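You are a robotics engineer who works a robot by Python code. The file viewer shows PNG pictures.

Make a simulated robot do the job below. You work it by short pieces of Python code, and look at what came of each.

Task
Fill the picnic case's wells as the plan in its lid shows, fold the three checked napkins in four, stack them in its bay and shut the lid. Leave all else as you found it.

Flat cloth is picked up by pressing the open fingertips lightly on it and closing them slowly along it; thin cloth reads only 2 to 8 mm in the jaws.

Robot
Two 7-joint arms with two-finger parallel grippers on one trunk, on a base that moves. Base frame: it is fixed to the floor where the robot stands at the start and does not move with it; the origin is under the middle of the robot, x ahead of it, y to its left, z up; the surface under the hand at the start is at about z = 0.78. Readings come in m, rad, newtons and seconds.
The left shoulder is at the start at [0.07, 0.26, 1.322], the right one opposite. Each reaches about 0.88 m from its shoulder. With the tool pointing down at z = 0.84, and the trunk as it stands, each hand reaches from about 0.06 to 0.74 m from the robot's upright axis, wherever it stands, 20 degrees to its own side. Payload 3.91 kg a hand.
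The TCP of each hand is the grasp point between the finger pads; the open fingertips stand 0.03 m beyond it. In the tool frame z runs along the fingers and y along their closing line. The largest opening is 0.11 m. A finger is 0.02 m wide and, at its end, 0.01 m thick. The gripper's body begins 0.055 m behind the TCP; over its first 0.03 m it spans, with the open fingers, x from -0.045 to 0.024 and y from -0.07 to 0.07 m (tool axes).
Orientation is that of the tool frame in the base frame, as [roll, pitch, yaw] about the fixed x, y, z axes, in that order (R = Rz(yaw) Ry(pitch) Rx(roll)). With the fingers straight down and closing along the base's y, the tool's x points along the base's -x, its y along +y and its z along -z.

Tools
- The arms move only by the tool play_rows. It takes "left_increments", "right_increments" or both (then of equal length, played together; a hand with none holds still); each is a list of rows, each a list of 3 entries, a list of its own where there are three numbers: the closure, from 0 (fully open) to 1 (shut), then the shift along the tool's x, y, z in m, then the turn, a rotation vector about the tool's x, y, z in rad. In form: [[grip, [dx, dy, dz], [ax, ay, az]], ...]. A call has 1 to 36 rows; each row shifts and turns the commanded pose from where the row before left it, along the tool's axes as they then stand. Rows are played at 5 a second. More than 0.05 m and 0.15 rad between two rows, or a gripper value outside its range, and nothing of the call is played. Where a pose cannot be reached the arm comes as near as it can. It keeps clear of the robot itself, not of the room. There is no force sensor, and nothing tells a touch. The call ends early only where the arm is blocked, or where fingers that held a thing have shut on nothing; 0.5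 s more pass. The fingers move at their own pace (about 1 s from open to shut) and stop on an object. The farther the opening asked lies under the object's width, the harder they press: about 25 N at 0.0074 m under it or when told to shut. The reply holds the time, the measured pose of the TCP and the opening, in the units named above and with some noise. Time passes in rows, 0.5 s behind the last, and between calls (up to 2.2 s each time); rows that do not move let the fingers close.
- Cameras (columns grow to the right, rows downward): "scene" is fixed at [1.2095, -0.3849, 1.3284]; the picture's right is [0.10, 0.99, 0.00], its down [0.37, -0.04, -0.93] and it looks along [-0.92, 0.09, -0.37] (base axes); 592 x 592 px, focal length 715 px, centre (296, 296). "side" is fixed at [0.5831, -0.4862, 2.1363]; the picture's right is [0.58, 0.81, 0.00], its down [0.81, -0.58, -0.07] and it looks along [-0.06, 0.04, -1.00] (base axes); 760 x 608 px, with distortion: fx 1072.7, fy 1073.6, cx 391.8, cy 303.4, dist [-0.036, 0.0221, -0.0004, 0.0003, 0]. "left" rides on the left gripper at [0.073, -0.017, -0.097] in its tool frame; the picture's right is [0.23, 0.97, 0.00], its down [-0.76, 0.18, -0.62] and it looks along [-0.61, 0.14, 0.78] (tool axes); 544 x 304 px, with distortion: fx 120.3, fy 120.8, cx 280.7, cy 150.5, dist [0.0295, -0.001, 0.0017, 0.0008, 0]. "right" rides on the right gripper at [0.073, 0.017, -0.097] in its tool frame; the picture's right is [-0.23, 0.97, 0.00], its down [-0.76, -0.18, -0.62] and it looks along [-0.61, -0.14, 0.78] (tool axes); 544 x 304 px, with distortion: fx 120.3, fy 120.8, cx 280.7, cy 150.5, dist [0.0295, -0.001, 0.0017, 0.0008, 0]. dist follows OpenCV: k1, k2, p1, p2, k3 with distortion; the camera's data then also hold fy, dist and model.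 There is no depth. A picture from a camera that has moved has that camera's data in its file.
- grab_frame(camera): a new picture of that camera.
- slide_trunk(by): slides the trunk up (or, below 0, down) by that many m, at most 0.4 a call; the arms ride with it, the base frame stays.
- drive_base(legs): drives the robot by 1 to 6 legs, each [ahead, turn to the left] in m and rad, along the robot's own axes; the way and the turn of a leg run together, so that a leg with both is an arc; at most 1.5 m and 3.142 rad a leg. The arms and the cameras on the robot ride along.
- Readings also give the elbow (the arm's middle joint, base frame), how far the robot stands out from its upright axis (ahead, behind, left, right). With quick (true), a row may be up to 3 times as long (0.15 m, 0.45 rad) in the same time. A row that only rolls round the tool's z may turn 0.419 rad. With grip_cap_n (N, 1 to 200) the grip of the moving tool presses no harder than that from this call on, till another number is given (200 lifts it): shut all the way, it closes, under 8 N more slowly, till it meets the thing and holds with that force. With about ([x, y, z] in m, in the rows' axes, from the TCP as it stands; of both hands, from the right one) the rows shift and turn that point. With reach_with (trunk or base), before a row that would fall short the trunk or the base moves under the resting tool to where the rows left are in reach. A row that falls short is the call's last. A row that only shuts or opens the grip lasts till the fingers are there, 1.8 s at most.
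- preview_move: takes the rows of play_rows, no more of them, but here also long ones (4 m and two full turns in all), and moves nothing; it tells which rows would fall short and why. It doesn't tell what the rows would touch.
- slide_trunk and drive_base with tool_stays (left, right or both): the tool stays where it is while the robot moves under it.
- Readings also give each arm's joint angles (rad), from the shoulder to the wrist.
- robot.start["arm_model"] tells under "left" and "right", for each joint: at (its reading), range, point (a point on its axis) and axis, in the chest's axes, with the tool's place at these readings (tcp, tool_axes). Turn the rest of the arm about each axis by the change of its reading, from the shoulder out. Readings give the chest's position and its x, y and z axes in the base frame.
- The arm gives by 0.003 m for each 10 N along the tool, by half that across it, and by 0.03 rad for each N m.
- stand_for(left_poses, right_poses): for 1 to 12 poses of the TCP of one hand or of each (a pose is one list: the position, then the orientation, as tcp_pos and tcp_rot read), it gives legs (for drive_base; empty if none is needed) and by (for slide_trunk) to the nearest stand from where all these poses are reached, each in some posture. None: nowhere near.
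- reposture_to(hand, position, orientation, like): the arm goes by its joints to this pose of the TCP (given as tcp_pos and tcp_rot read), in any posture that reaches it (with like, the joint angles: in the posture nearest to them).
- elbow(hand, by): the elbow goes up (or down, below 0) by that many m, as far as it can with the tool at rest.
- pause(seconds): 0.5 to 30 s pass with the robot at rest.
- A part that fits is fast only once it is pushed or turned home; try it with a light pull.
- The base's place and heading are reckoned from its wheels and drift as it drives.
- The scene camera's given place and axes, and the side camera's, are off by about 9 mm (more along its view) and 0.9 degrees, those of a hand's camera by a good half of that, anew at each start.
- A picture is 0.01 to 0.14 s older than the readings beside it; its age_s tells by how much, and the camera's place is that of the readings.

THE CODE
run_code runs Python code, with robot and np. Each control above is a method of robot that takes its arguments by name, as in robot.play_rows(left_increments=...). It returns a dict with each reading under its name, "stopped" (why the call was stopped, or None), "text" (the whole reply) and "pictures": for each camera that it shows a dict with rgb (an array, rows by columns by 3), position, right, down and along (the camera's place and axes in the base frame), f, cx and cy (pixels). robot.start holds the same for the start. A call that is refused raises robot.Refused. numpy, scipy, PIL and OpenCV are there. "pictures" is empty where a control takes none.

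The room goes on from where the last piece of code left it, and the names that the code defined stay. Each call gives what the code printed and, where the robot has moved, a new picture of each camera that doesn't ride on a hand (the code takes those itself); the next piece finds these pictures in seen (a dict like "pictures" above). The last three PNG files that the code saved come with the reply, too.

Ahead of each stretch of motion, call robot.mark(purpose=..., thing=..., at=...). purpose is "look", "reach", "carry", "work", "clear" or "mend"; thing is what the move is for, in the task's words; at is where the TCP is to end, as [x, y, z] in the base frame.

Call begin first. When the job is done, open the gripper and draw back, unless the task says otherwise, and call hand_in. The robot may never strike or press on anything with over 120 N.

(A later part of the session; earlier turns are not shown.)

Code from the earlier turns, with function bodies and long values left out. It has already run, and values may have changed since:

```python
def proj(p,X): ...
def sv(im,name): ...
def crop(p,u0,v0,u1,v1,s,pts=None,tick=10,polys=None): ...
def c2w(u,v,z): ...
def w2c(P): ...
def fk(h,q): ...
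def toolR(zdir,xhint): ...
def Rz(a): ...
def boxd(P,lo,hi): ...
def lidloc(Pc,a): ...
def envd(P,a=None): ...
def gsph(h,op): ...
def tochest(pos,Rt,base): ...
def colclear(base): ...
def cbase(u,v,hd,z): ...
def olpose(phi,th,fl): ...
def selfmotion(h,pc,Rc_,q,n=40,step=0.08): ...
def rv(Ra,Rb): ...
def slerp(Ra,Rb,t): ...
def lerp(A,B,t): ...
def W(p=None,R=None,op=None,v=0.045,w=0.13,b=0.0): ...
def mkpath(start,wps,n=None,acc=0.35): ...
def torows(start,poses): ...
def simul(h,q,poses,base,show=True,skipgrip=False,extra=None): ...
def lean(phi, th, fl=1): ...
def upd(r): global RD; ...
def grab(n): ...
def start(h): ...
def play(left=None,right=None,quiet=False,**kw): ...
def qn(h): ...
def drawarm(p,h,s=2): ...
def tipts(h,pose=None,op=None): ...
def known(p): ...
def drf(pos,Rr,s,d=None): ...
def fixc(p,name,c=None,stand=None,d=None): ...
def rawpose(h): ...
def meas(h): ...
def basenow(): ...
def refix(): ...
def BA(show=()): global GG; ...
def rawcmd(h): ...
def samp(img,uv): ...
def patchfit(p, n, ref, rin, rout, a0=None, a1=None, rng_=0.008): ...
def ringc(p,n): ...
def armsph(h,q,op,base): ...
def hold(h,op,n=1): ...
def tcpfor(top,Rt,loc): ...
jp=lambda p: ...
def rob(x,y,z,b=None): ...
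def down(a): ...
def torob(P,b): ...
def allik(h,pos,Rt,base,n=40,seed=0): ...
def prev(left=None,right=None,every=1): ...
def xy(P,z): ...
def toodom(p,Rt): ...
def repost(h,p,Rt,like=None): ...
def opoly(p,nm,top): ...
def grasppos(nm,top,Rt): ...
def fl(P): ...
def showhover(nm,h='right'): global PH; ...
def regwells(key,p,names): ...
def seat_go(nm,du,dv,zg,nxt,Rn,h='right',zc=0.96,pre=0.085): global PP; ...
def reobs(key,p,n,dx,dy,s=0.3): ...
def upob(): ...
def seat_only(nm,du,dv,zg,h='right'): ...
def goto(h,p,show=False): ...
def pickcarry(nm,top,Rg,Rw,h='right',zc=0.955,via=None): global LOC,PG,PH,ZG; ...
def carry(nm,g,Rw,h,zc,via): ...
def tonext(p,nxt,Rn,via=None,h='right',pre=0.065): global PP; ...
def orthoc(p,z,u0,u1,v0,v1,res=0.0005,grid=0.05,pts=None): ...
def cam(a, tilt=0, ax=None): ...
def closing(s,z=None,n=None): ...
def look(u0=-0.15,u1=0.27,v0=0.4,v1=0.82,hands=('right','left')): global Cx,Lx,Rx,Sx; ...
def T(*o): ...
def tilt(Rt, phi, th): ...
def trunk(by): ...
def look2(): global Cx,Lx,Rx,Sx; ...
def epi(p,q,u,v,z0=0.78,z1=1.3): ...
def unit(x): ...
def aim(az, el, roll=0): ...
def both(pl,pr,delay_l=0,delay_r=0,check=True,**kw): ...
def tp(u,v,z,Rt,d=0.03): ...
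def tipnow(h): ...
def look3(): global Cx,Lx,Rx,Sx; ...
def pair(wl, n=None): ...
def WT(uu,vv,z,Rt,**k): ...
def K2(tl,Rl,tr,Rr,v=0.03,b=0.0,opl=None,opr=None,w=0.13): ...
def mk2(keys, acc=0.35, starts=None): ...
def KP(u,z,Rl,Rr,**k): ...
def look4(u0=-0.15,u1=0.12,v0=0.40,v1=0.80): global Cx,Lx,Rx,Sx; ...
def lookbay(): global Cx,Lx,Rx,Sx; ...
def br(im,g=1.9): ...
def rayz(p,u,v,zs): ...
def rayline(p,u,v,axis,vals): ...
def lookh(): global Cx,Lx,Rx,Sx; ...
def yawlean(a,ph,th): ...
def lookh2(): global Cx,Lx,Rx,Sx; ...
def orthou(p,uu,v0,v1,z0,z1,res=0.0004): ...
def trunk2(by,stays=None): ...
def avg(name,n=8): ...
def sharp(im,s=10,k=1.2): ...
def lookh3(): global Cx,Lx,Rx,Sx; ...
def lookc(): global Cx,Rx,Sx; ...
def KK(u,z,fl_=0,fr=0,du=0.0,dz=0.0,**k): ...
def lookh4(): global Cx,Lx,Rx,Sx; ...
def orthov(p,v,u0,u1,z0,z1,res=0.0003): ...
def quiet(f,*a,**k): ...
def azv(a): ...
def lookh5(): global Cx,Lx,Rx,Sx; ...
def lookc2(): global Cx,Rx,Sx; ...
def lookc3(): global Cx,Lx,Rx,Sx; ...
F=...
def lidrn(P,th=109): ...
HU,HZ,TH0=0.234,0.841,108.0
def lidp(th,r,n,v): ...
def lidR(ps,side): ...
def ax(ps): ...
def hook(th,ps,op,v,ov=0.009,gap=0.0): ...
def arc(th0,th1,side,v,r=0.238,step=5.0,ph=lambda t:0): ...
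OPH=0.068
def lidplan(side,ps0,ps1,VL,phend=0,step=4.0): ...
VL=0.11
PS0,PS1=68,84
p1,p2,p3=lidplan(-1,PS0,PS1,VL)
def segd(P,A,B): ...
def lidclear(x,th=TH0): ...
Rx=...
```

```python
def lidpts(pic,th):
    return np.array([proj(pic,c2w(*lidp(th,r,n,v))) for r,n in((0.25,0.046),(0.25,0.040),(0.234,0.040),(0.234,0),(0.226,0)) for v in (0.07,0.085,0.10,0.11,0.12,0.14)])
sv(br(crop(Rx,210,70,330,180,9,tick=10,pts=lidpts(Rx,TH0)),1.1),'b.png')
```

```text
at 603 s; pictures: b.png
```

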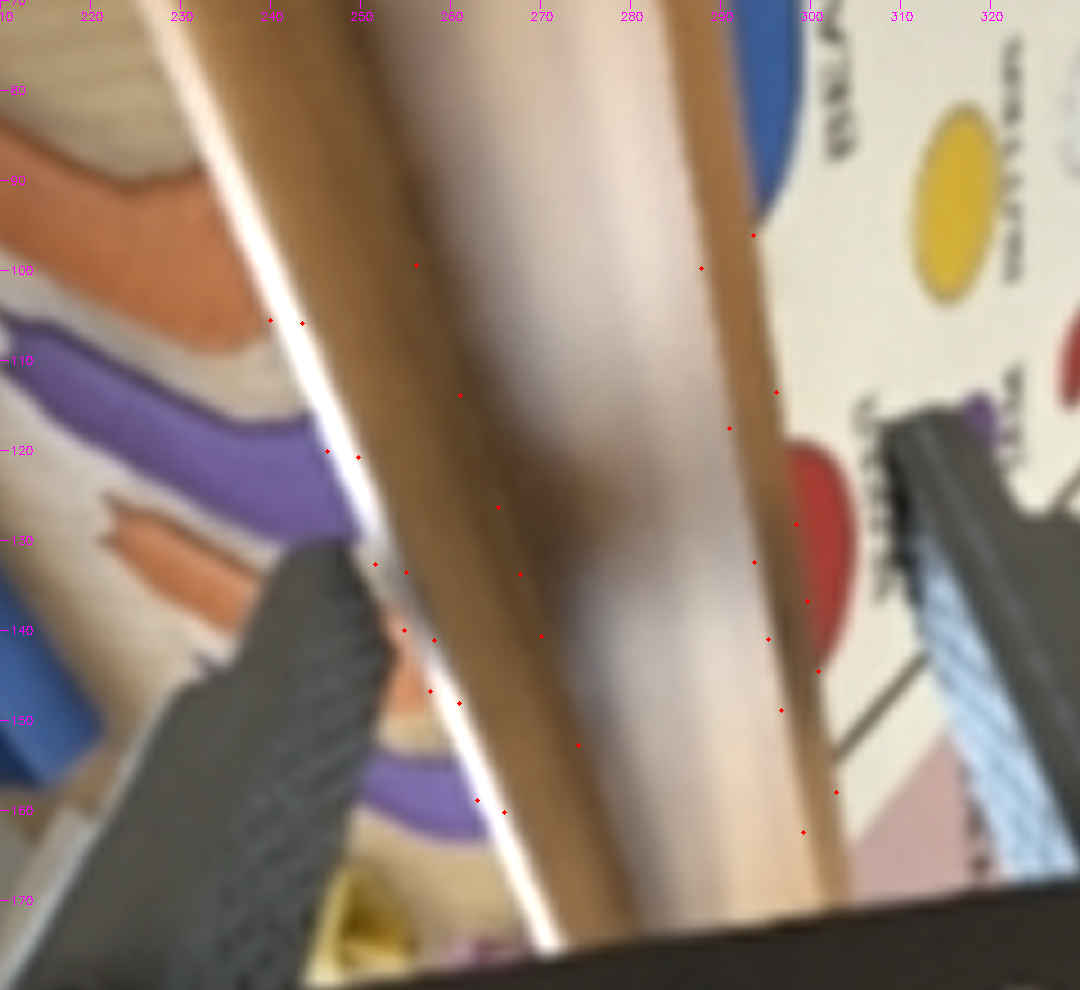

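```python
t1=PS1+np.degrees((OPH/2-0.003)/0.25); w=[]
for s in np.linspace(0,1,7):
    th=TH0+(t1-TH0)*s; ps=PS0+(PS1-PS0)*s
    P=hook(th,ps,OPH,VL,ov=0.011-0.003*s) if s<1 else lidp(PS1,0.237,0.043,VL)
    w.append(WT(*P,lidR(ps,-1),op=OPH,v=0.005 if s==0 else 0.012,w=0.04))
p2=mkpath(start('right'),w,acc=0.15)
p2+=[(p2[-1][0],p2[-1][1],o) for o in (0.056,0.044,0.032,0.02,0.0)]
robot.mark(purpose='work',thing='lid',at=fl(p2[-1][0]))
t=prev(right=p2); print(len(p2),t)
if 'every' in t: r=play(right=p2,grip_cap_n=12)
Sx=avg('side',2); Rx=avg('right',4); Cx=avg('scene',2)
sv(br(crop(Rx,220,70,340,180,9,tick=10,pts=lidpts(Rx,PS1)),1.1),'b.png'); sv(crop(Cx,0,230,130,360,7,tick=10),'c.png')
```

```text
15 every row is in reach
right at [ 0.5359 -0.5847  1.1129] case [0.2478 0.1091 1.1129] err mm [-1.3 -0.5  1.9] rot [ 0.004  0.002 -0.001] op 0.0078 q [1.58, 0.904, -1.778, 1.288, -1.29, 0.0, 0.583] elbow [0.01 0.01 1.42] chest z 1.4253
at 609 s; pictures: scene, side, b.png, c.png
```

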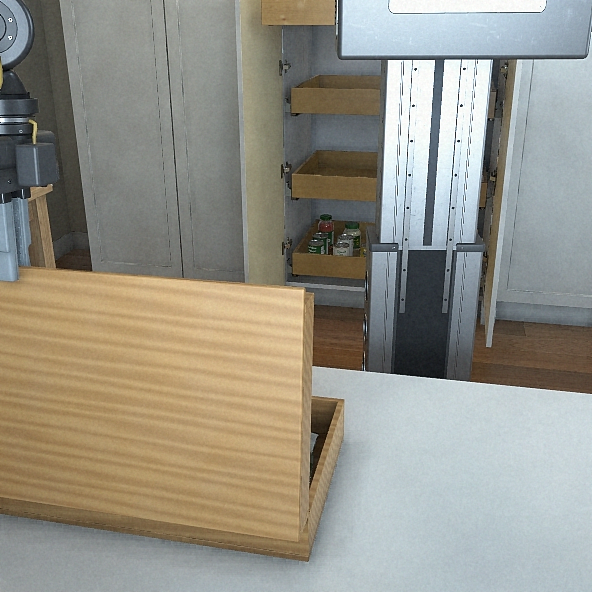

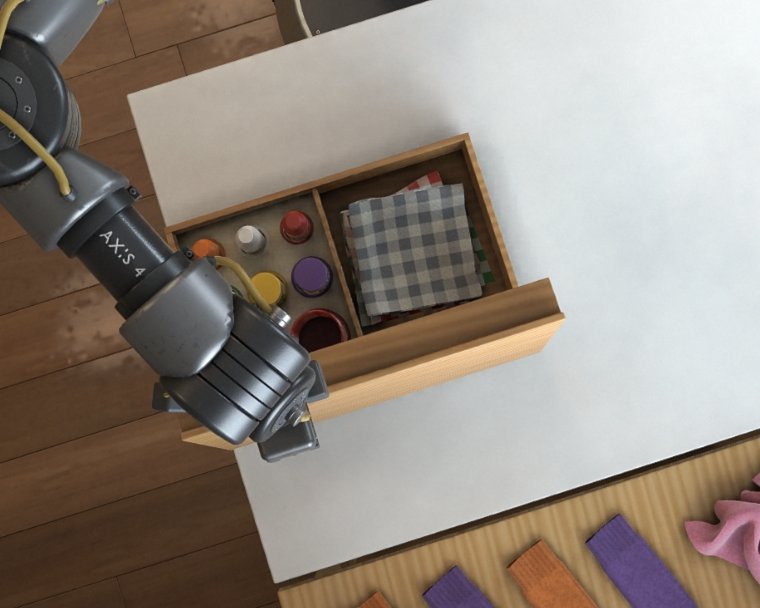

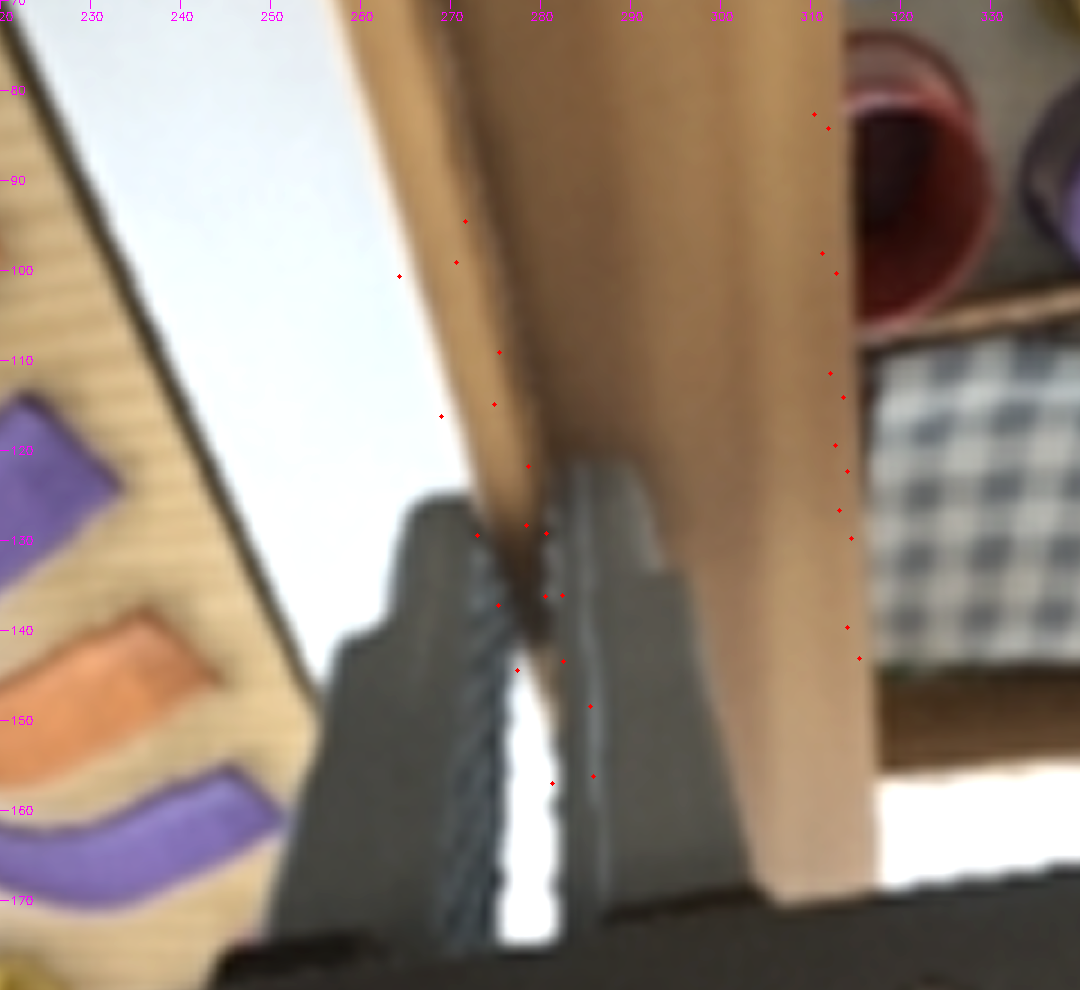

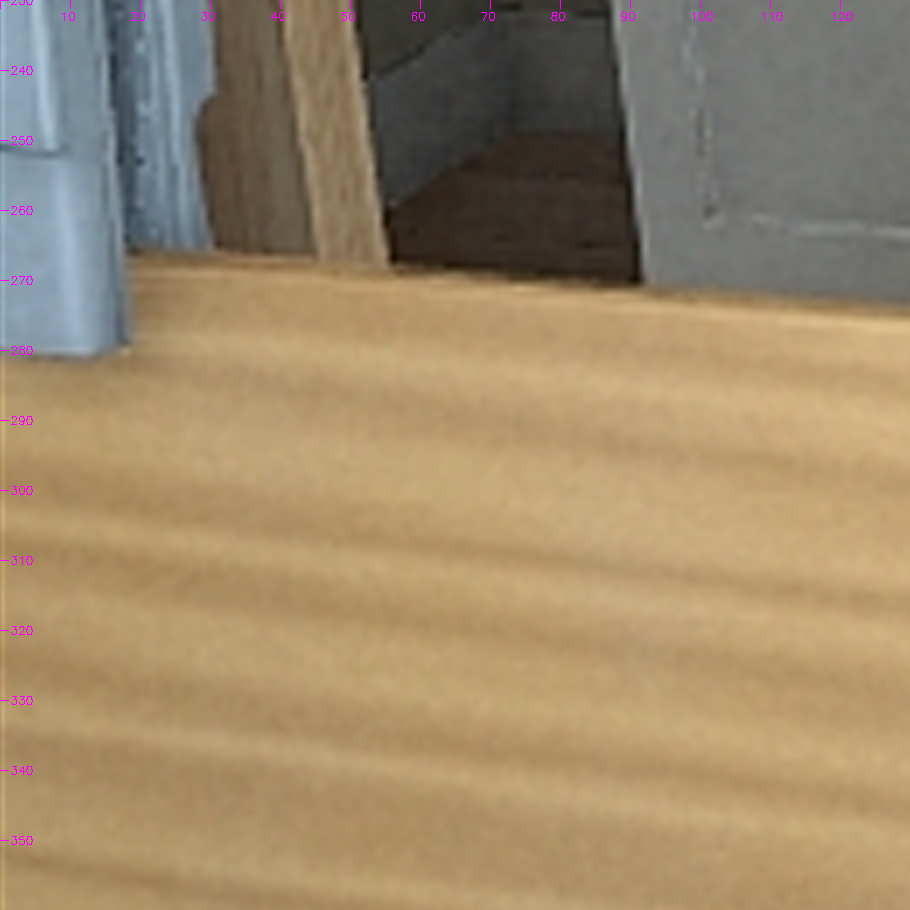

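```python
sv(np.hstack([crop(Cx,285,275,325,315,16,tick=5),crop(Sx,535,272,585,332,10.67,tick=5)[:640]]),'a.png')
G1=w2c(T((Cx,303.3,290.5),(Sx,565.5,319.5))); G2=w2c(T((Cx,313.5,294),(Sx,549,278.5)))
for g,f in((G1,F[3]),(G2,F[0])): print(np.hypot(g[0]-HU,g[2]-HZ),np.hypot(f[0]-HU,f[2]-HZ))
def arc2(th0,th1,v):
    out=[];t=th0;st=0.8
    while t>th1+1e-6:
        cap=2.4 if 35<t<68 else 3.4
        st=min(st+0.7,cap,max(0.5,0.22*(t-th1)+0.35)); t=max(th1,t-st)
        s=(th0-t)/(th0-th1); Rl=lidR(max(t,0),-1)
        out.append((tp(*lidp(t,0.237+0.0015*s,0.043,v),Rl),Rl,0.0))
    return out
p3=arc2(PS1,-0.4,VL); print(len(p3)); simul('right',qn('right'),p3,basenow(),show=False); print(prev(right=p3[:36])); print(prev(right=p3,every=2))
```

```text
[0.2541 0.3882 1.0947] [[-0.4, 0.1], [0.3, -0.2]]
[0.2105 0.3885 1.0739] [[-0.2, 0.0], [0.1, -0.1]]
0.2545064767848131 0.2536871941370265
0.23411326451895212 0.23426871743933833
36
right n=36 maxerr 0.0002 dq 0.31 lid 0.057 case 0.033 table 0.030 arm 0.038 jm 0.03
every row is in reach
every row is in reach
at 609 s; pictures: scene, side, a.png
```

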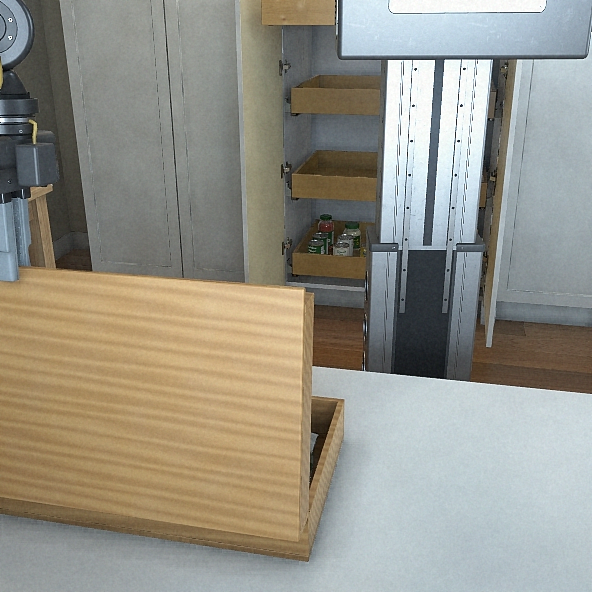

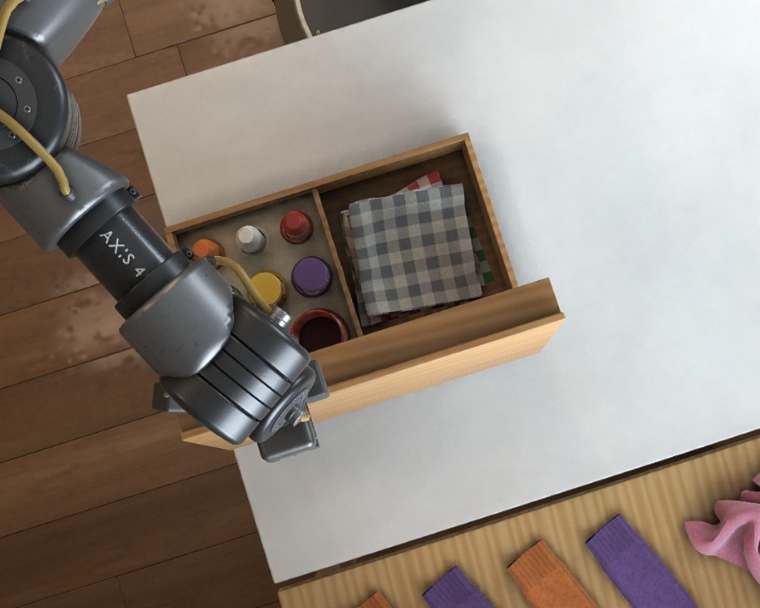

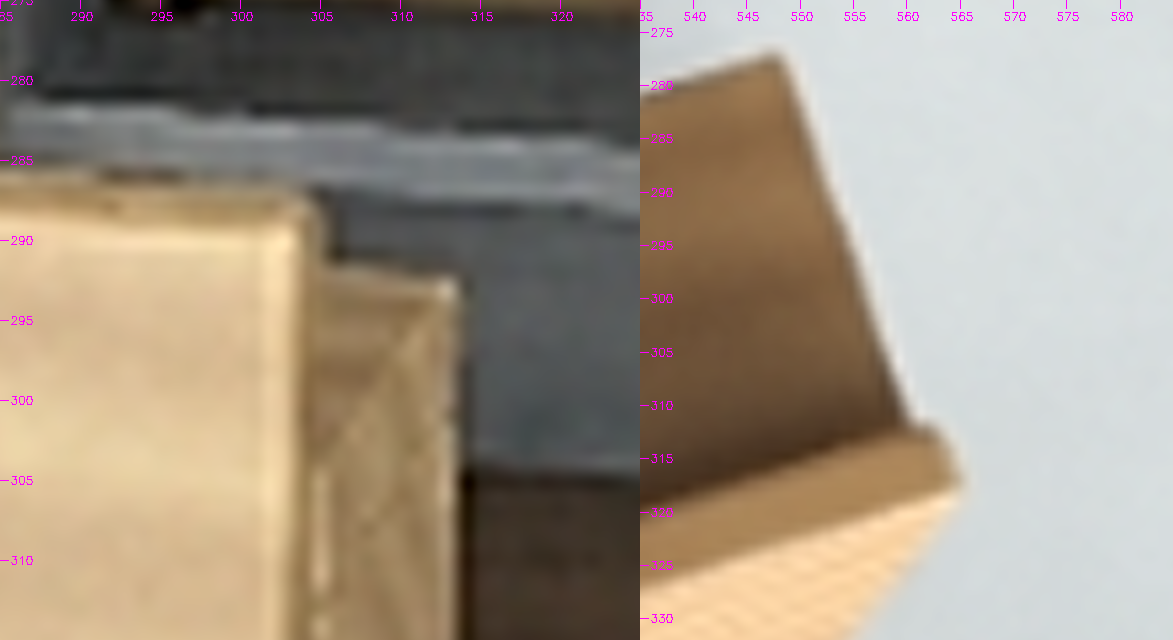

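```python
def arc2(th0,th1,v):
    out=[];t=th0;st=0.8
    while t>th1+1e-6:
        cap=2.45 if 35<t<68 else 3.5
        st=min(st+0.7,cap,max(0.5,0.23*(t-th1)+0.35)); t=max(th1,t-st)
        Rl=lidR(max(t,0),-1)
        out.append((tp(*lidp(t,0.2368,0.043,v),Rl),Rl,0.0))
    return out
p3=arc2(PS1,-0.7,VL); print(len(p3))
robot.mark(purpose='work',thing='lid',at=fl(p3[-1][0]))
r=goto('right',p3)
Sx=avg('side',2); Rx=avg('right',4); Cx=avg('scene',3)
sv(br(crop(Rx,200,40,380,200,6,tick=10,pts=lidpts(Rx,0)),1.2),'b.png'); sv(crop(Cx,250,340,370,575,5,tick=10),'c.png')
```

```text
35
right n=35 maxerr 0.0002 dq 0.32 lid 0.057 case 0.031 table 0.029 arm 0.036 jm 0.03
right at [ 0.2659 -0.4977  0.8838] case [-0.0359  0.1079  0.8838] err mm [-3.1 -1.2  2.7] rot [ 0.002 -0.002  0.   ] op 0.0078 q [-0.312, 0.585, -0.942, 1.203, 1.347, 0.246, -0.567] elbow [-0.34  0.04  1.11] chest z 1.4261
at 616 s; pictures: scene, side, b.png, c.png
```

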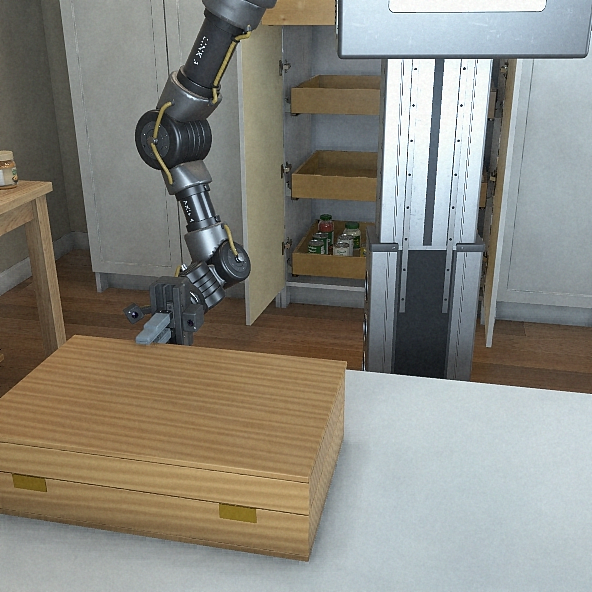

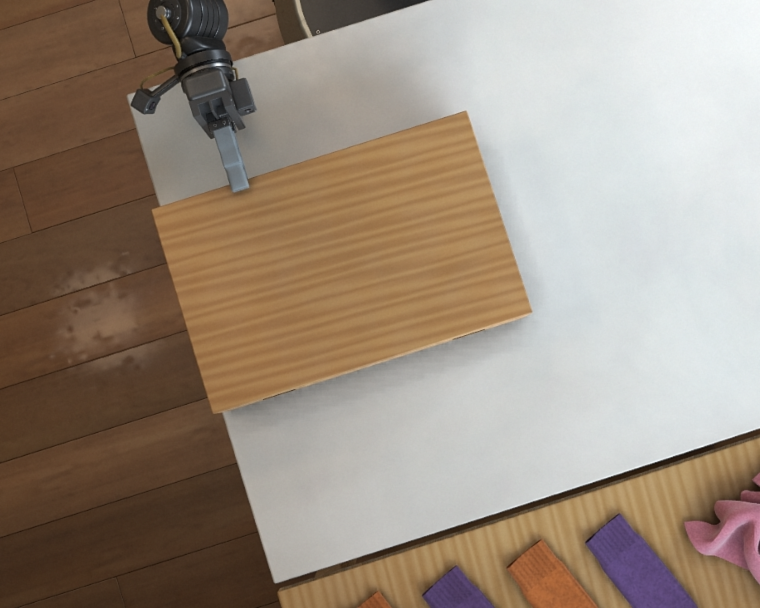

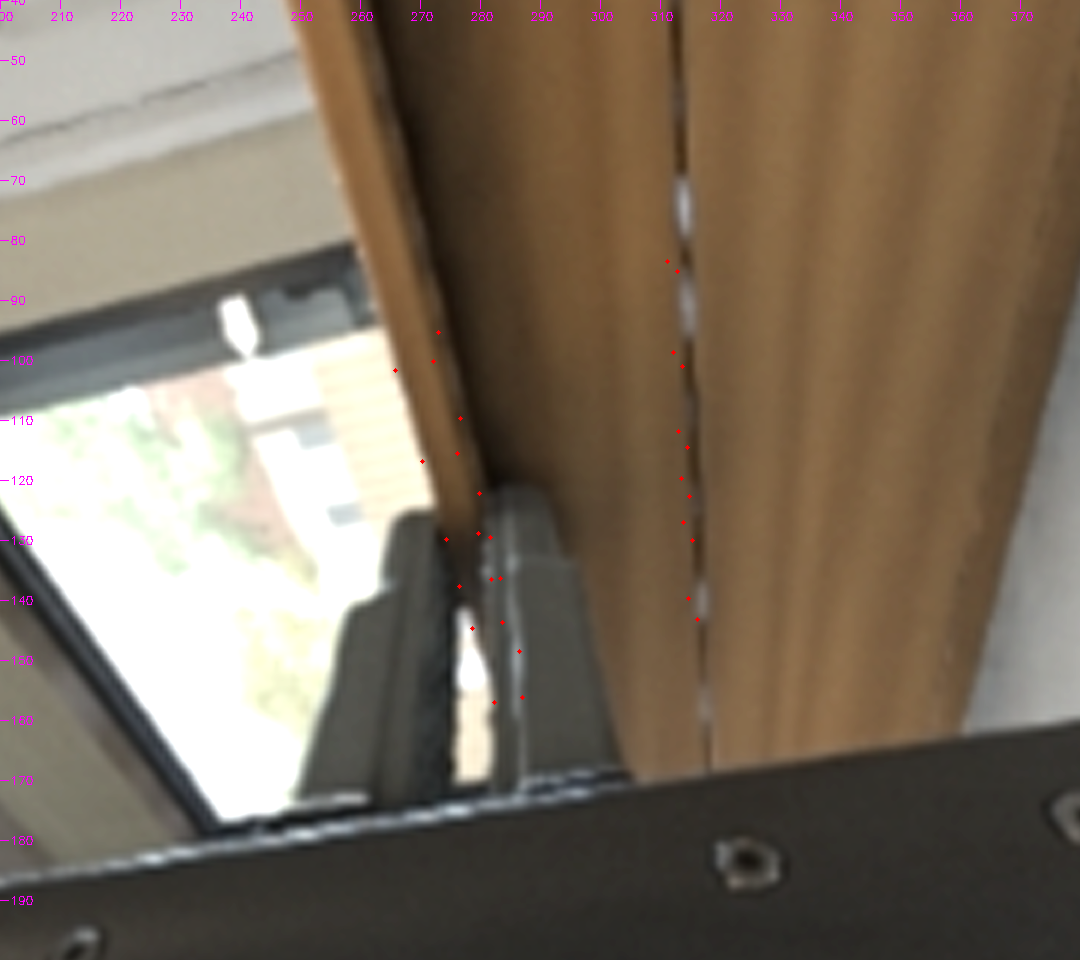

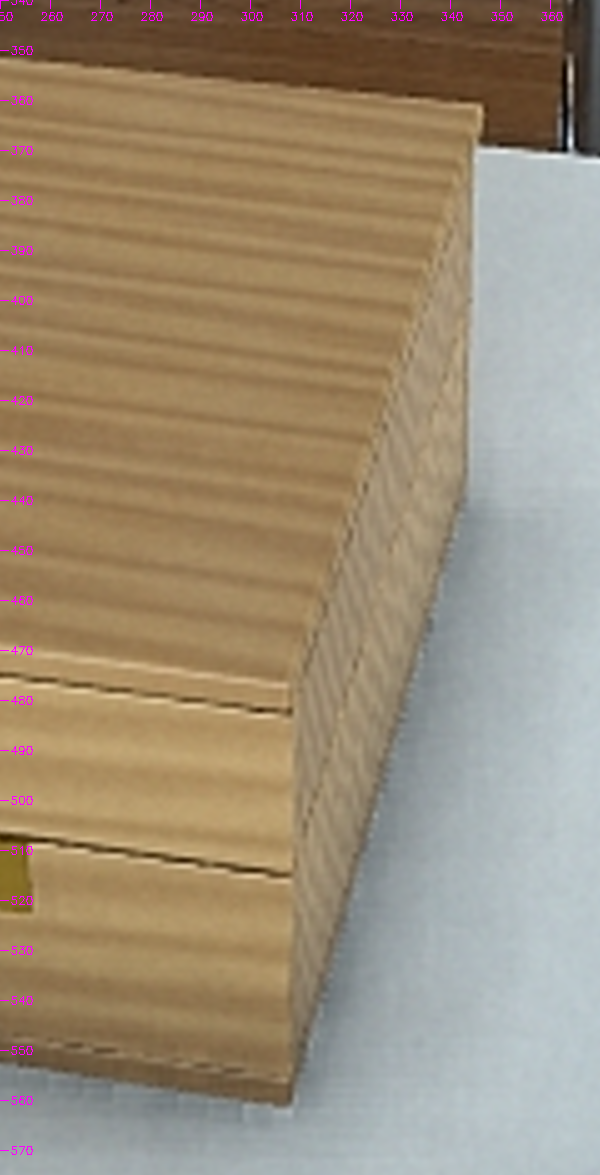

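```python
s=start('right'); p=[(s[0],s[1],0.02),(s[0],s[1],0.034)]
p+=mkpath(p[-1],[WT(-0.045,VL,0.884,lidR(0,-1),op=0.045,v=0.015,b=0.015),WT(-0.085,VL-0.005,0.935,lidR(12,-1),op=0.09,v=0.022)])
robot.mark(purpose='clear',thing='lid',at=fl(p[-1][0]))
r=goto('right',p)
Sx=avg('side',2); Rx=avg('right',6); Cx=avg('scene',4)
sv(br(crop(Rx,220,0,400,200,6,tick=10),1.2),'b.png'); sv(crop(Cx,290,345,360,570,6,tick=10),'c.png')
print(meas('left')[2],meas('right')[2])
```

```text
right n=9 maxerr 0.0002 dq 0.16 lid 0.235 case 0.015 table 0.029 arm 0.037 jm 0.06
right at [ 0.1895 -0.4764  0.9435] case [-0.1151  0.1044  0.9435] err mm [-0.9 -0.4  2.3] rot [-0.004  0.003  0.001] op 0.0896 q [-0.682, 0.761, -0.792, 1.796, 1.225, 0.117, -0.892] elbow [-0.41 -0.04  1.19] chest z 1.4251
0.0484 0.0896
at 619 s; pictures: scene, side, b.png, c.png
```

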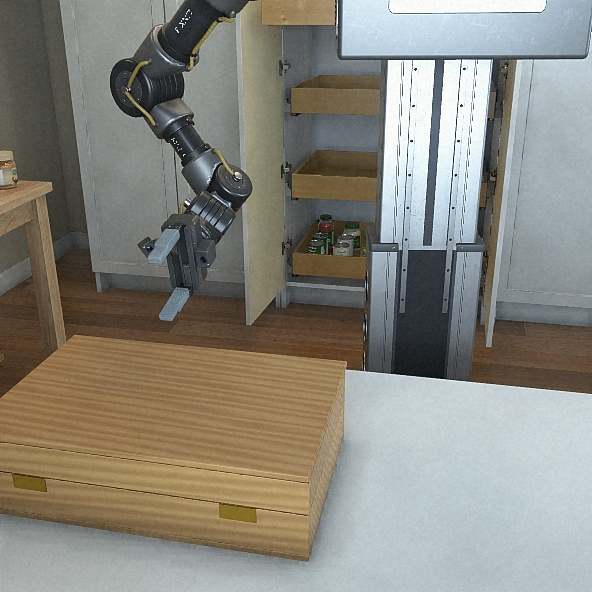

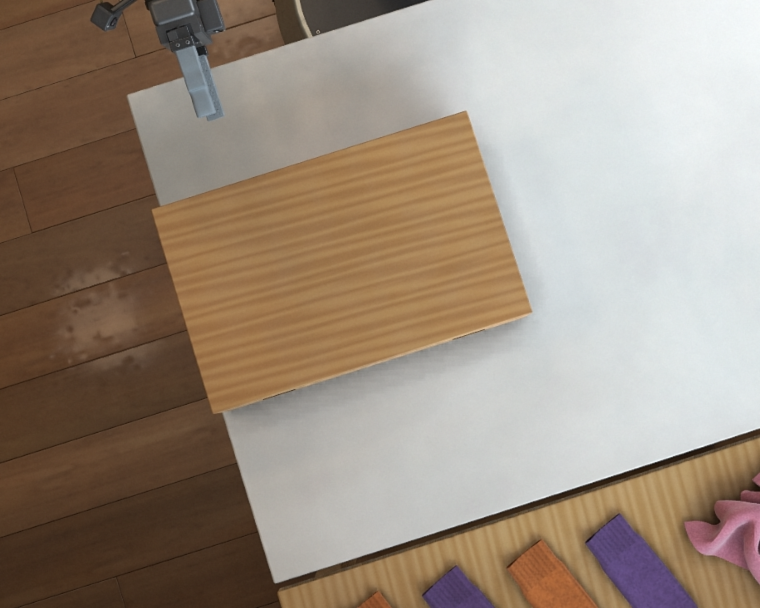

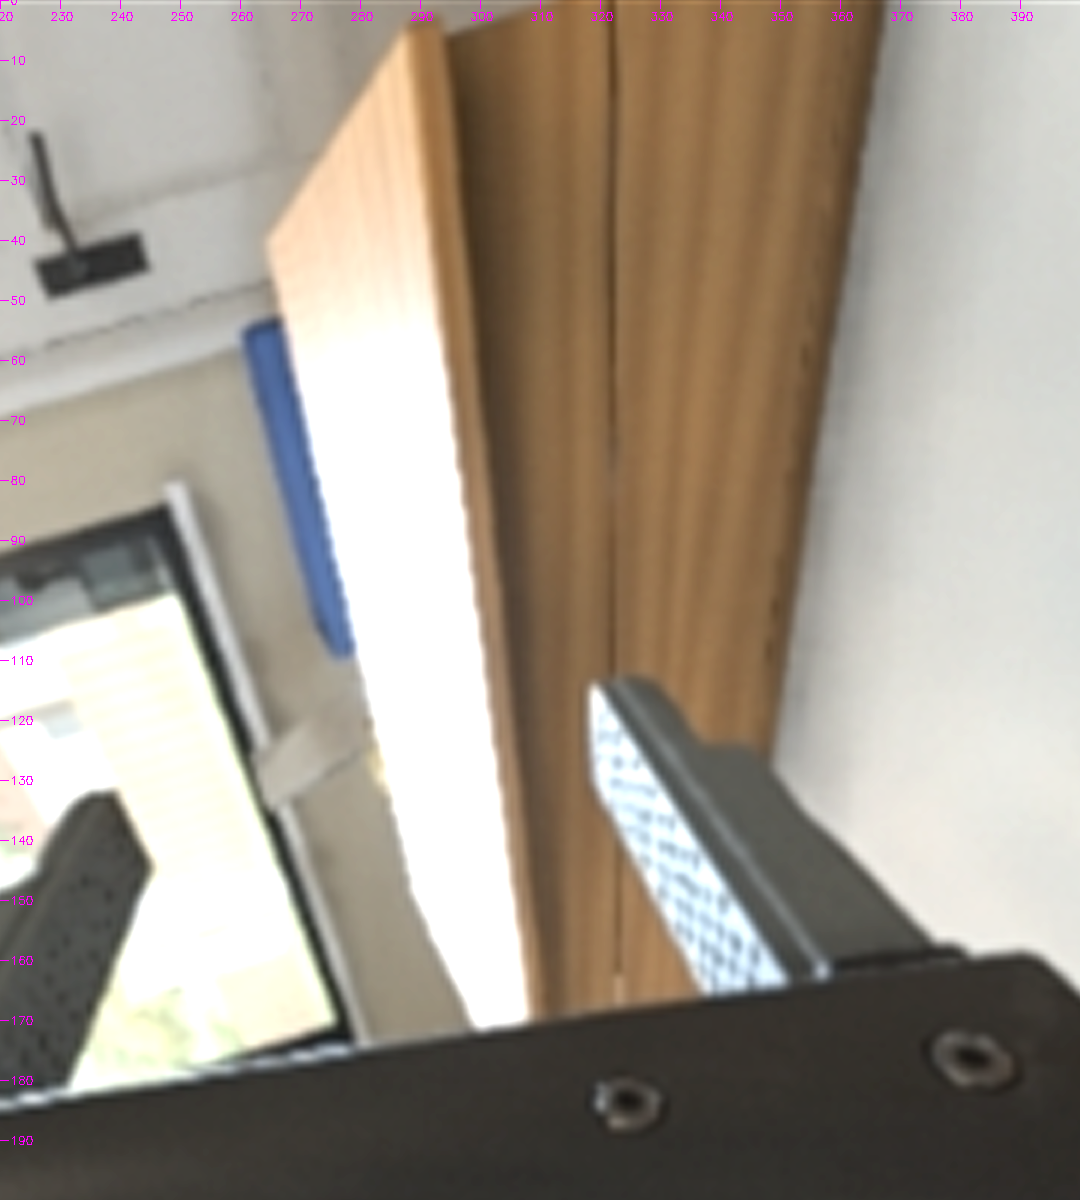

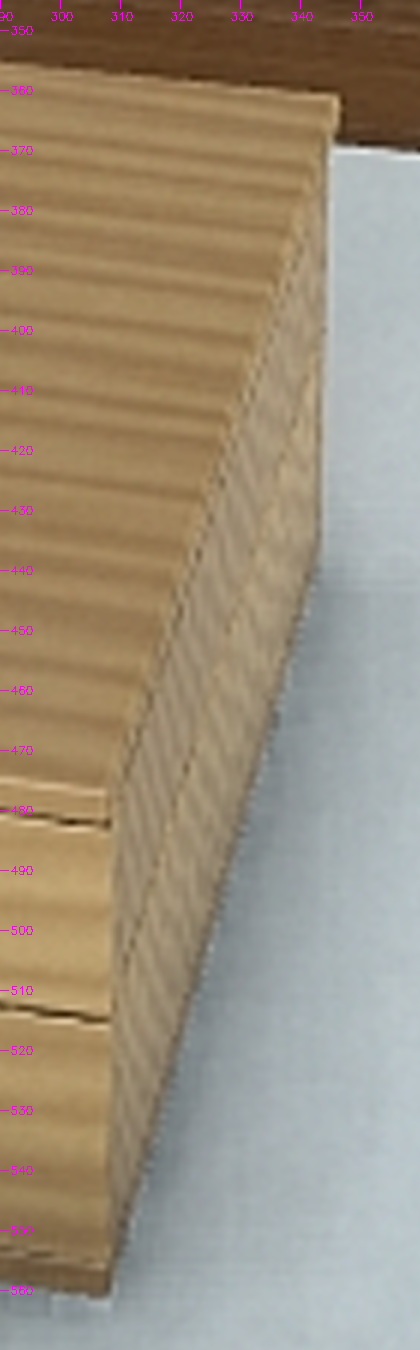

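```python
P0=robot.start['pictures']
sv(np.hstack([P0['scene']['rgb'],Cx['rgb']]),'a.png'); sv(np.hstack([P0['side']['rgb'],Sx['rgb']]),'b.png')
```

```text
at 619 s; pictures: a.png, b.png
```

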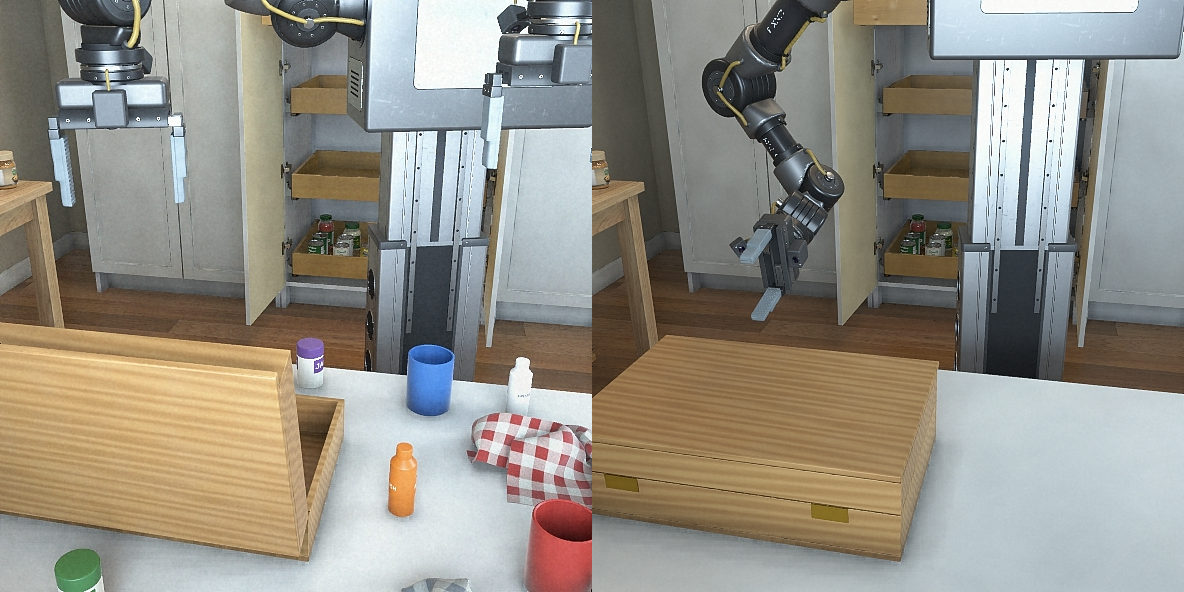

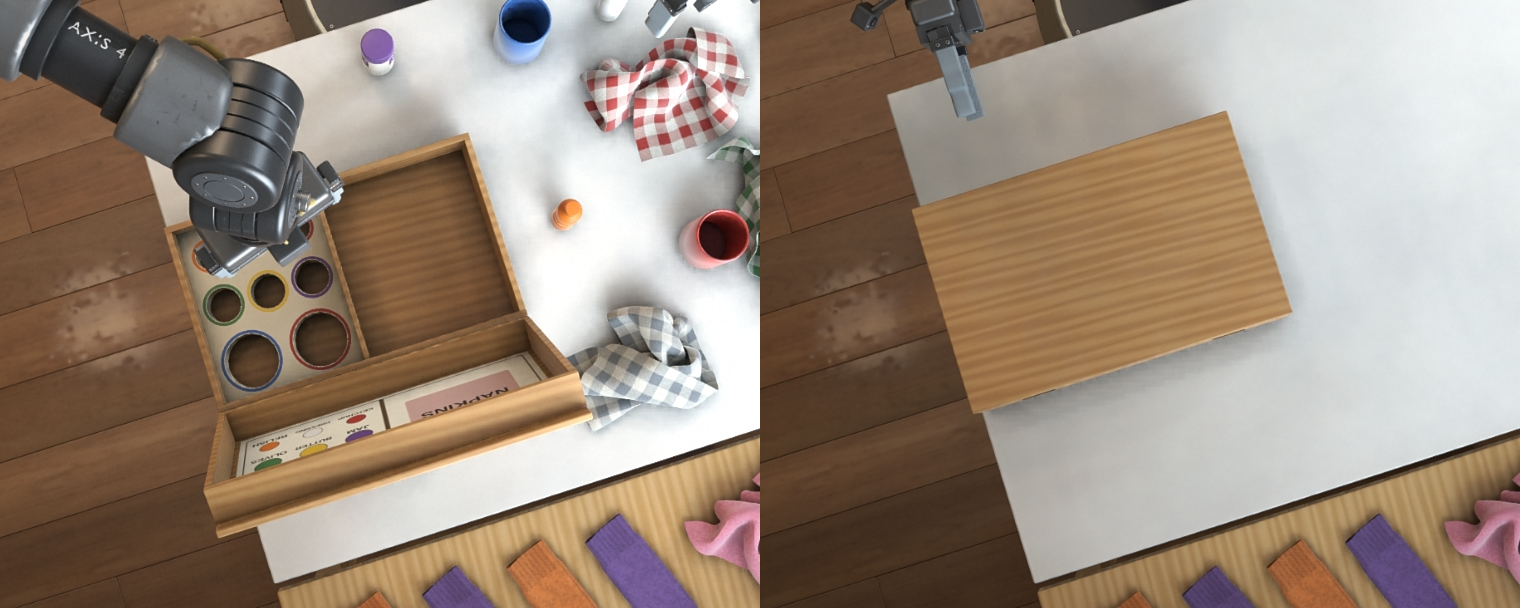

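Request:
hand_in()

```text
Handed in.
```

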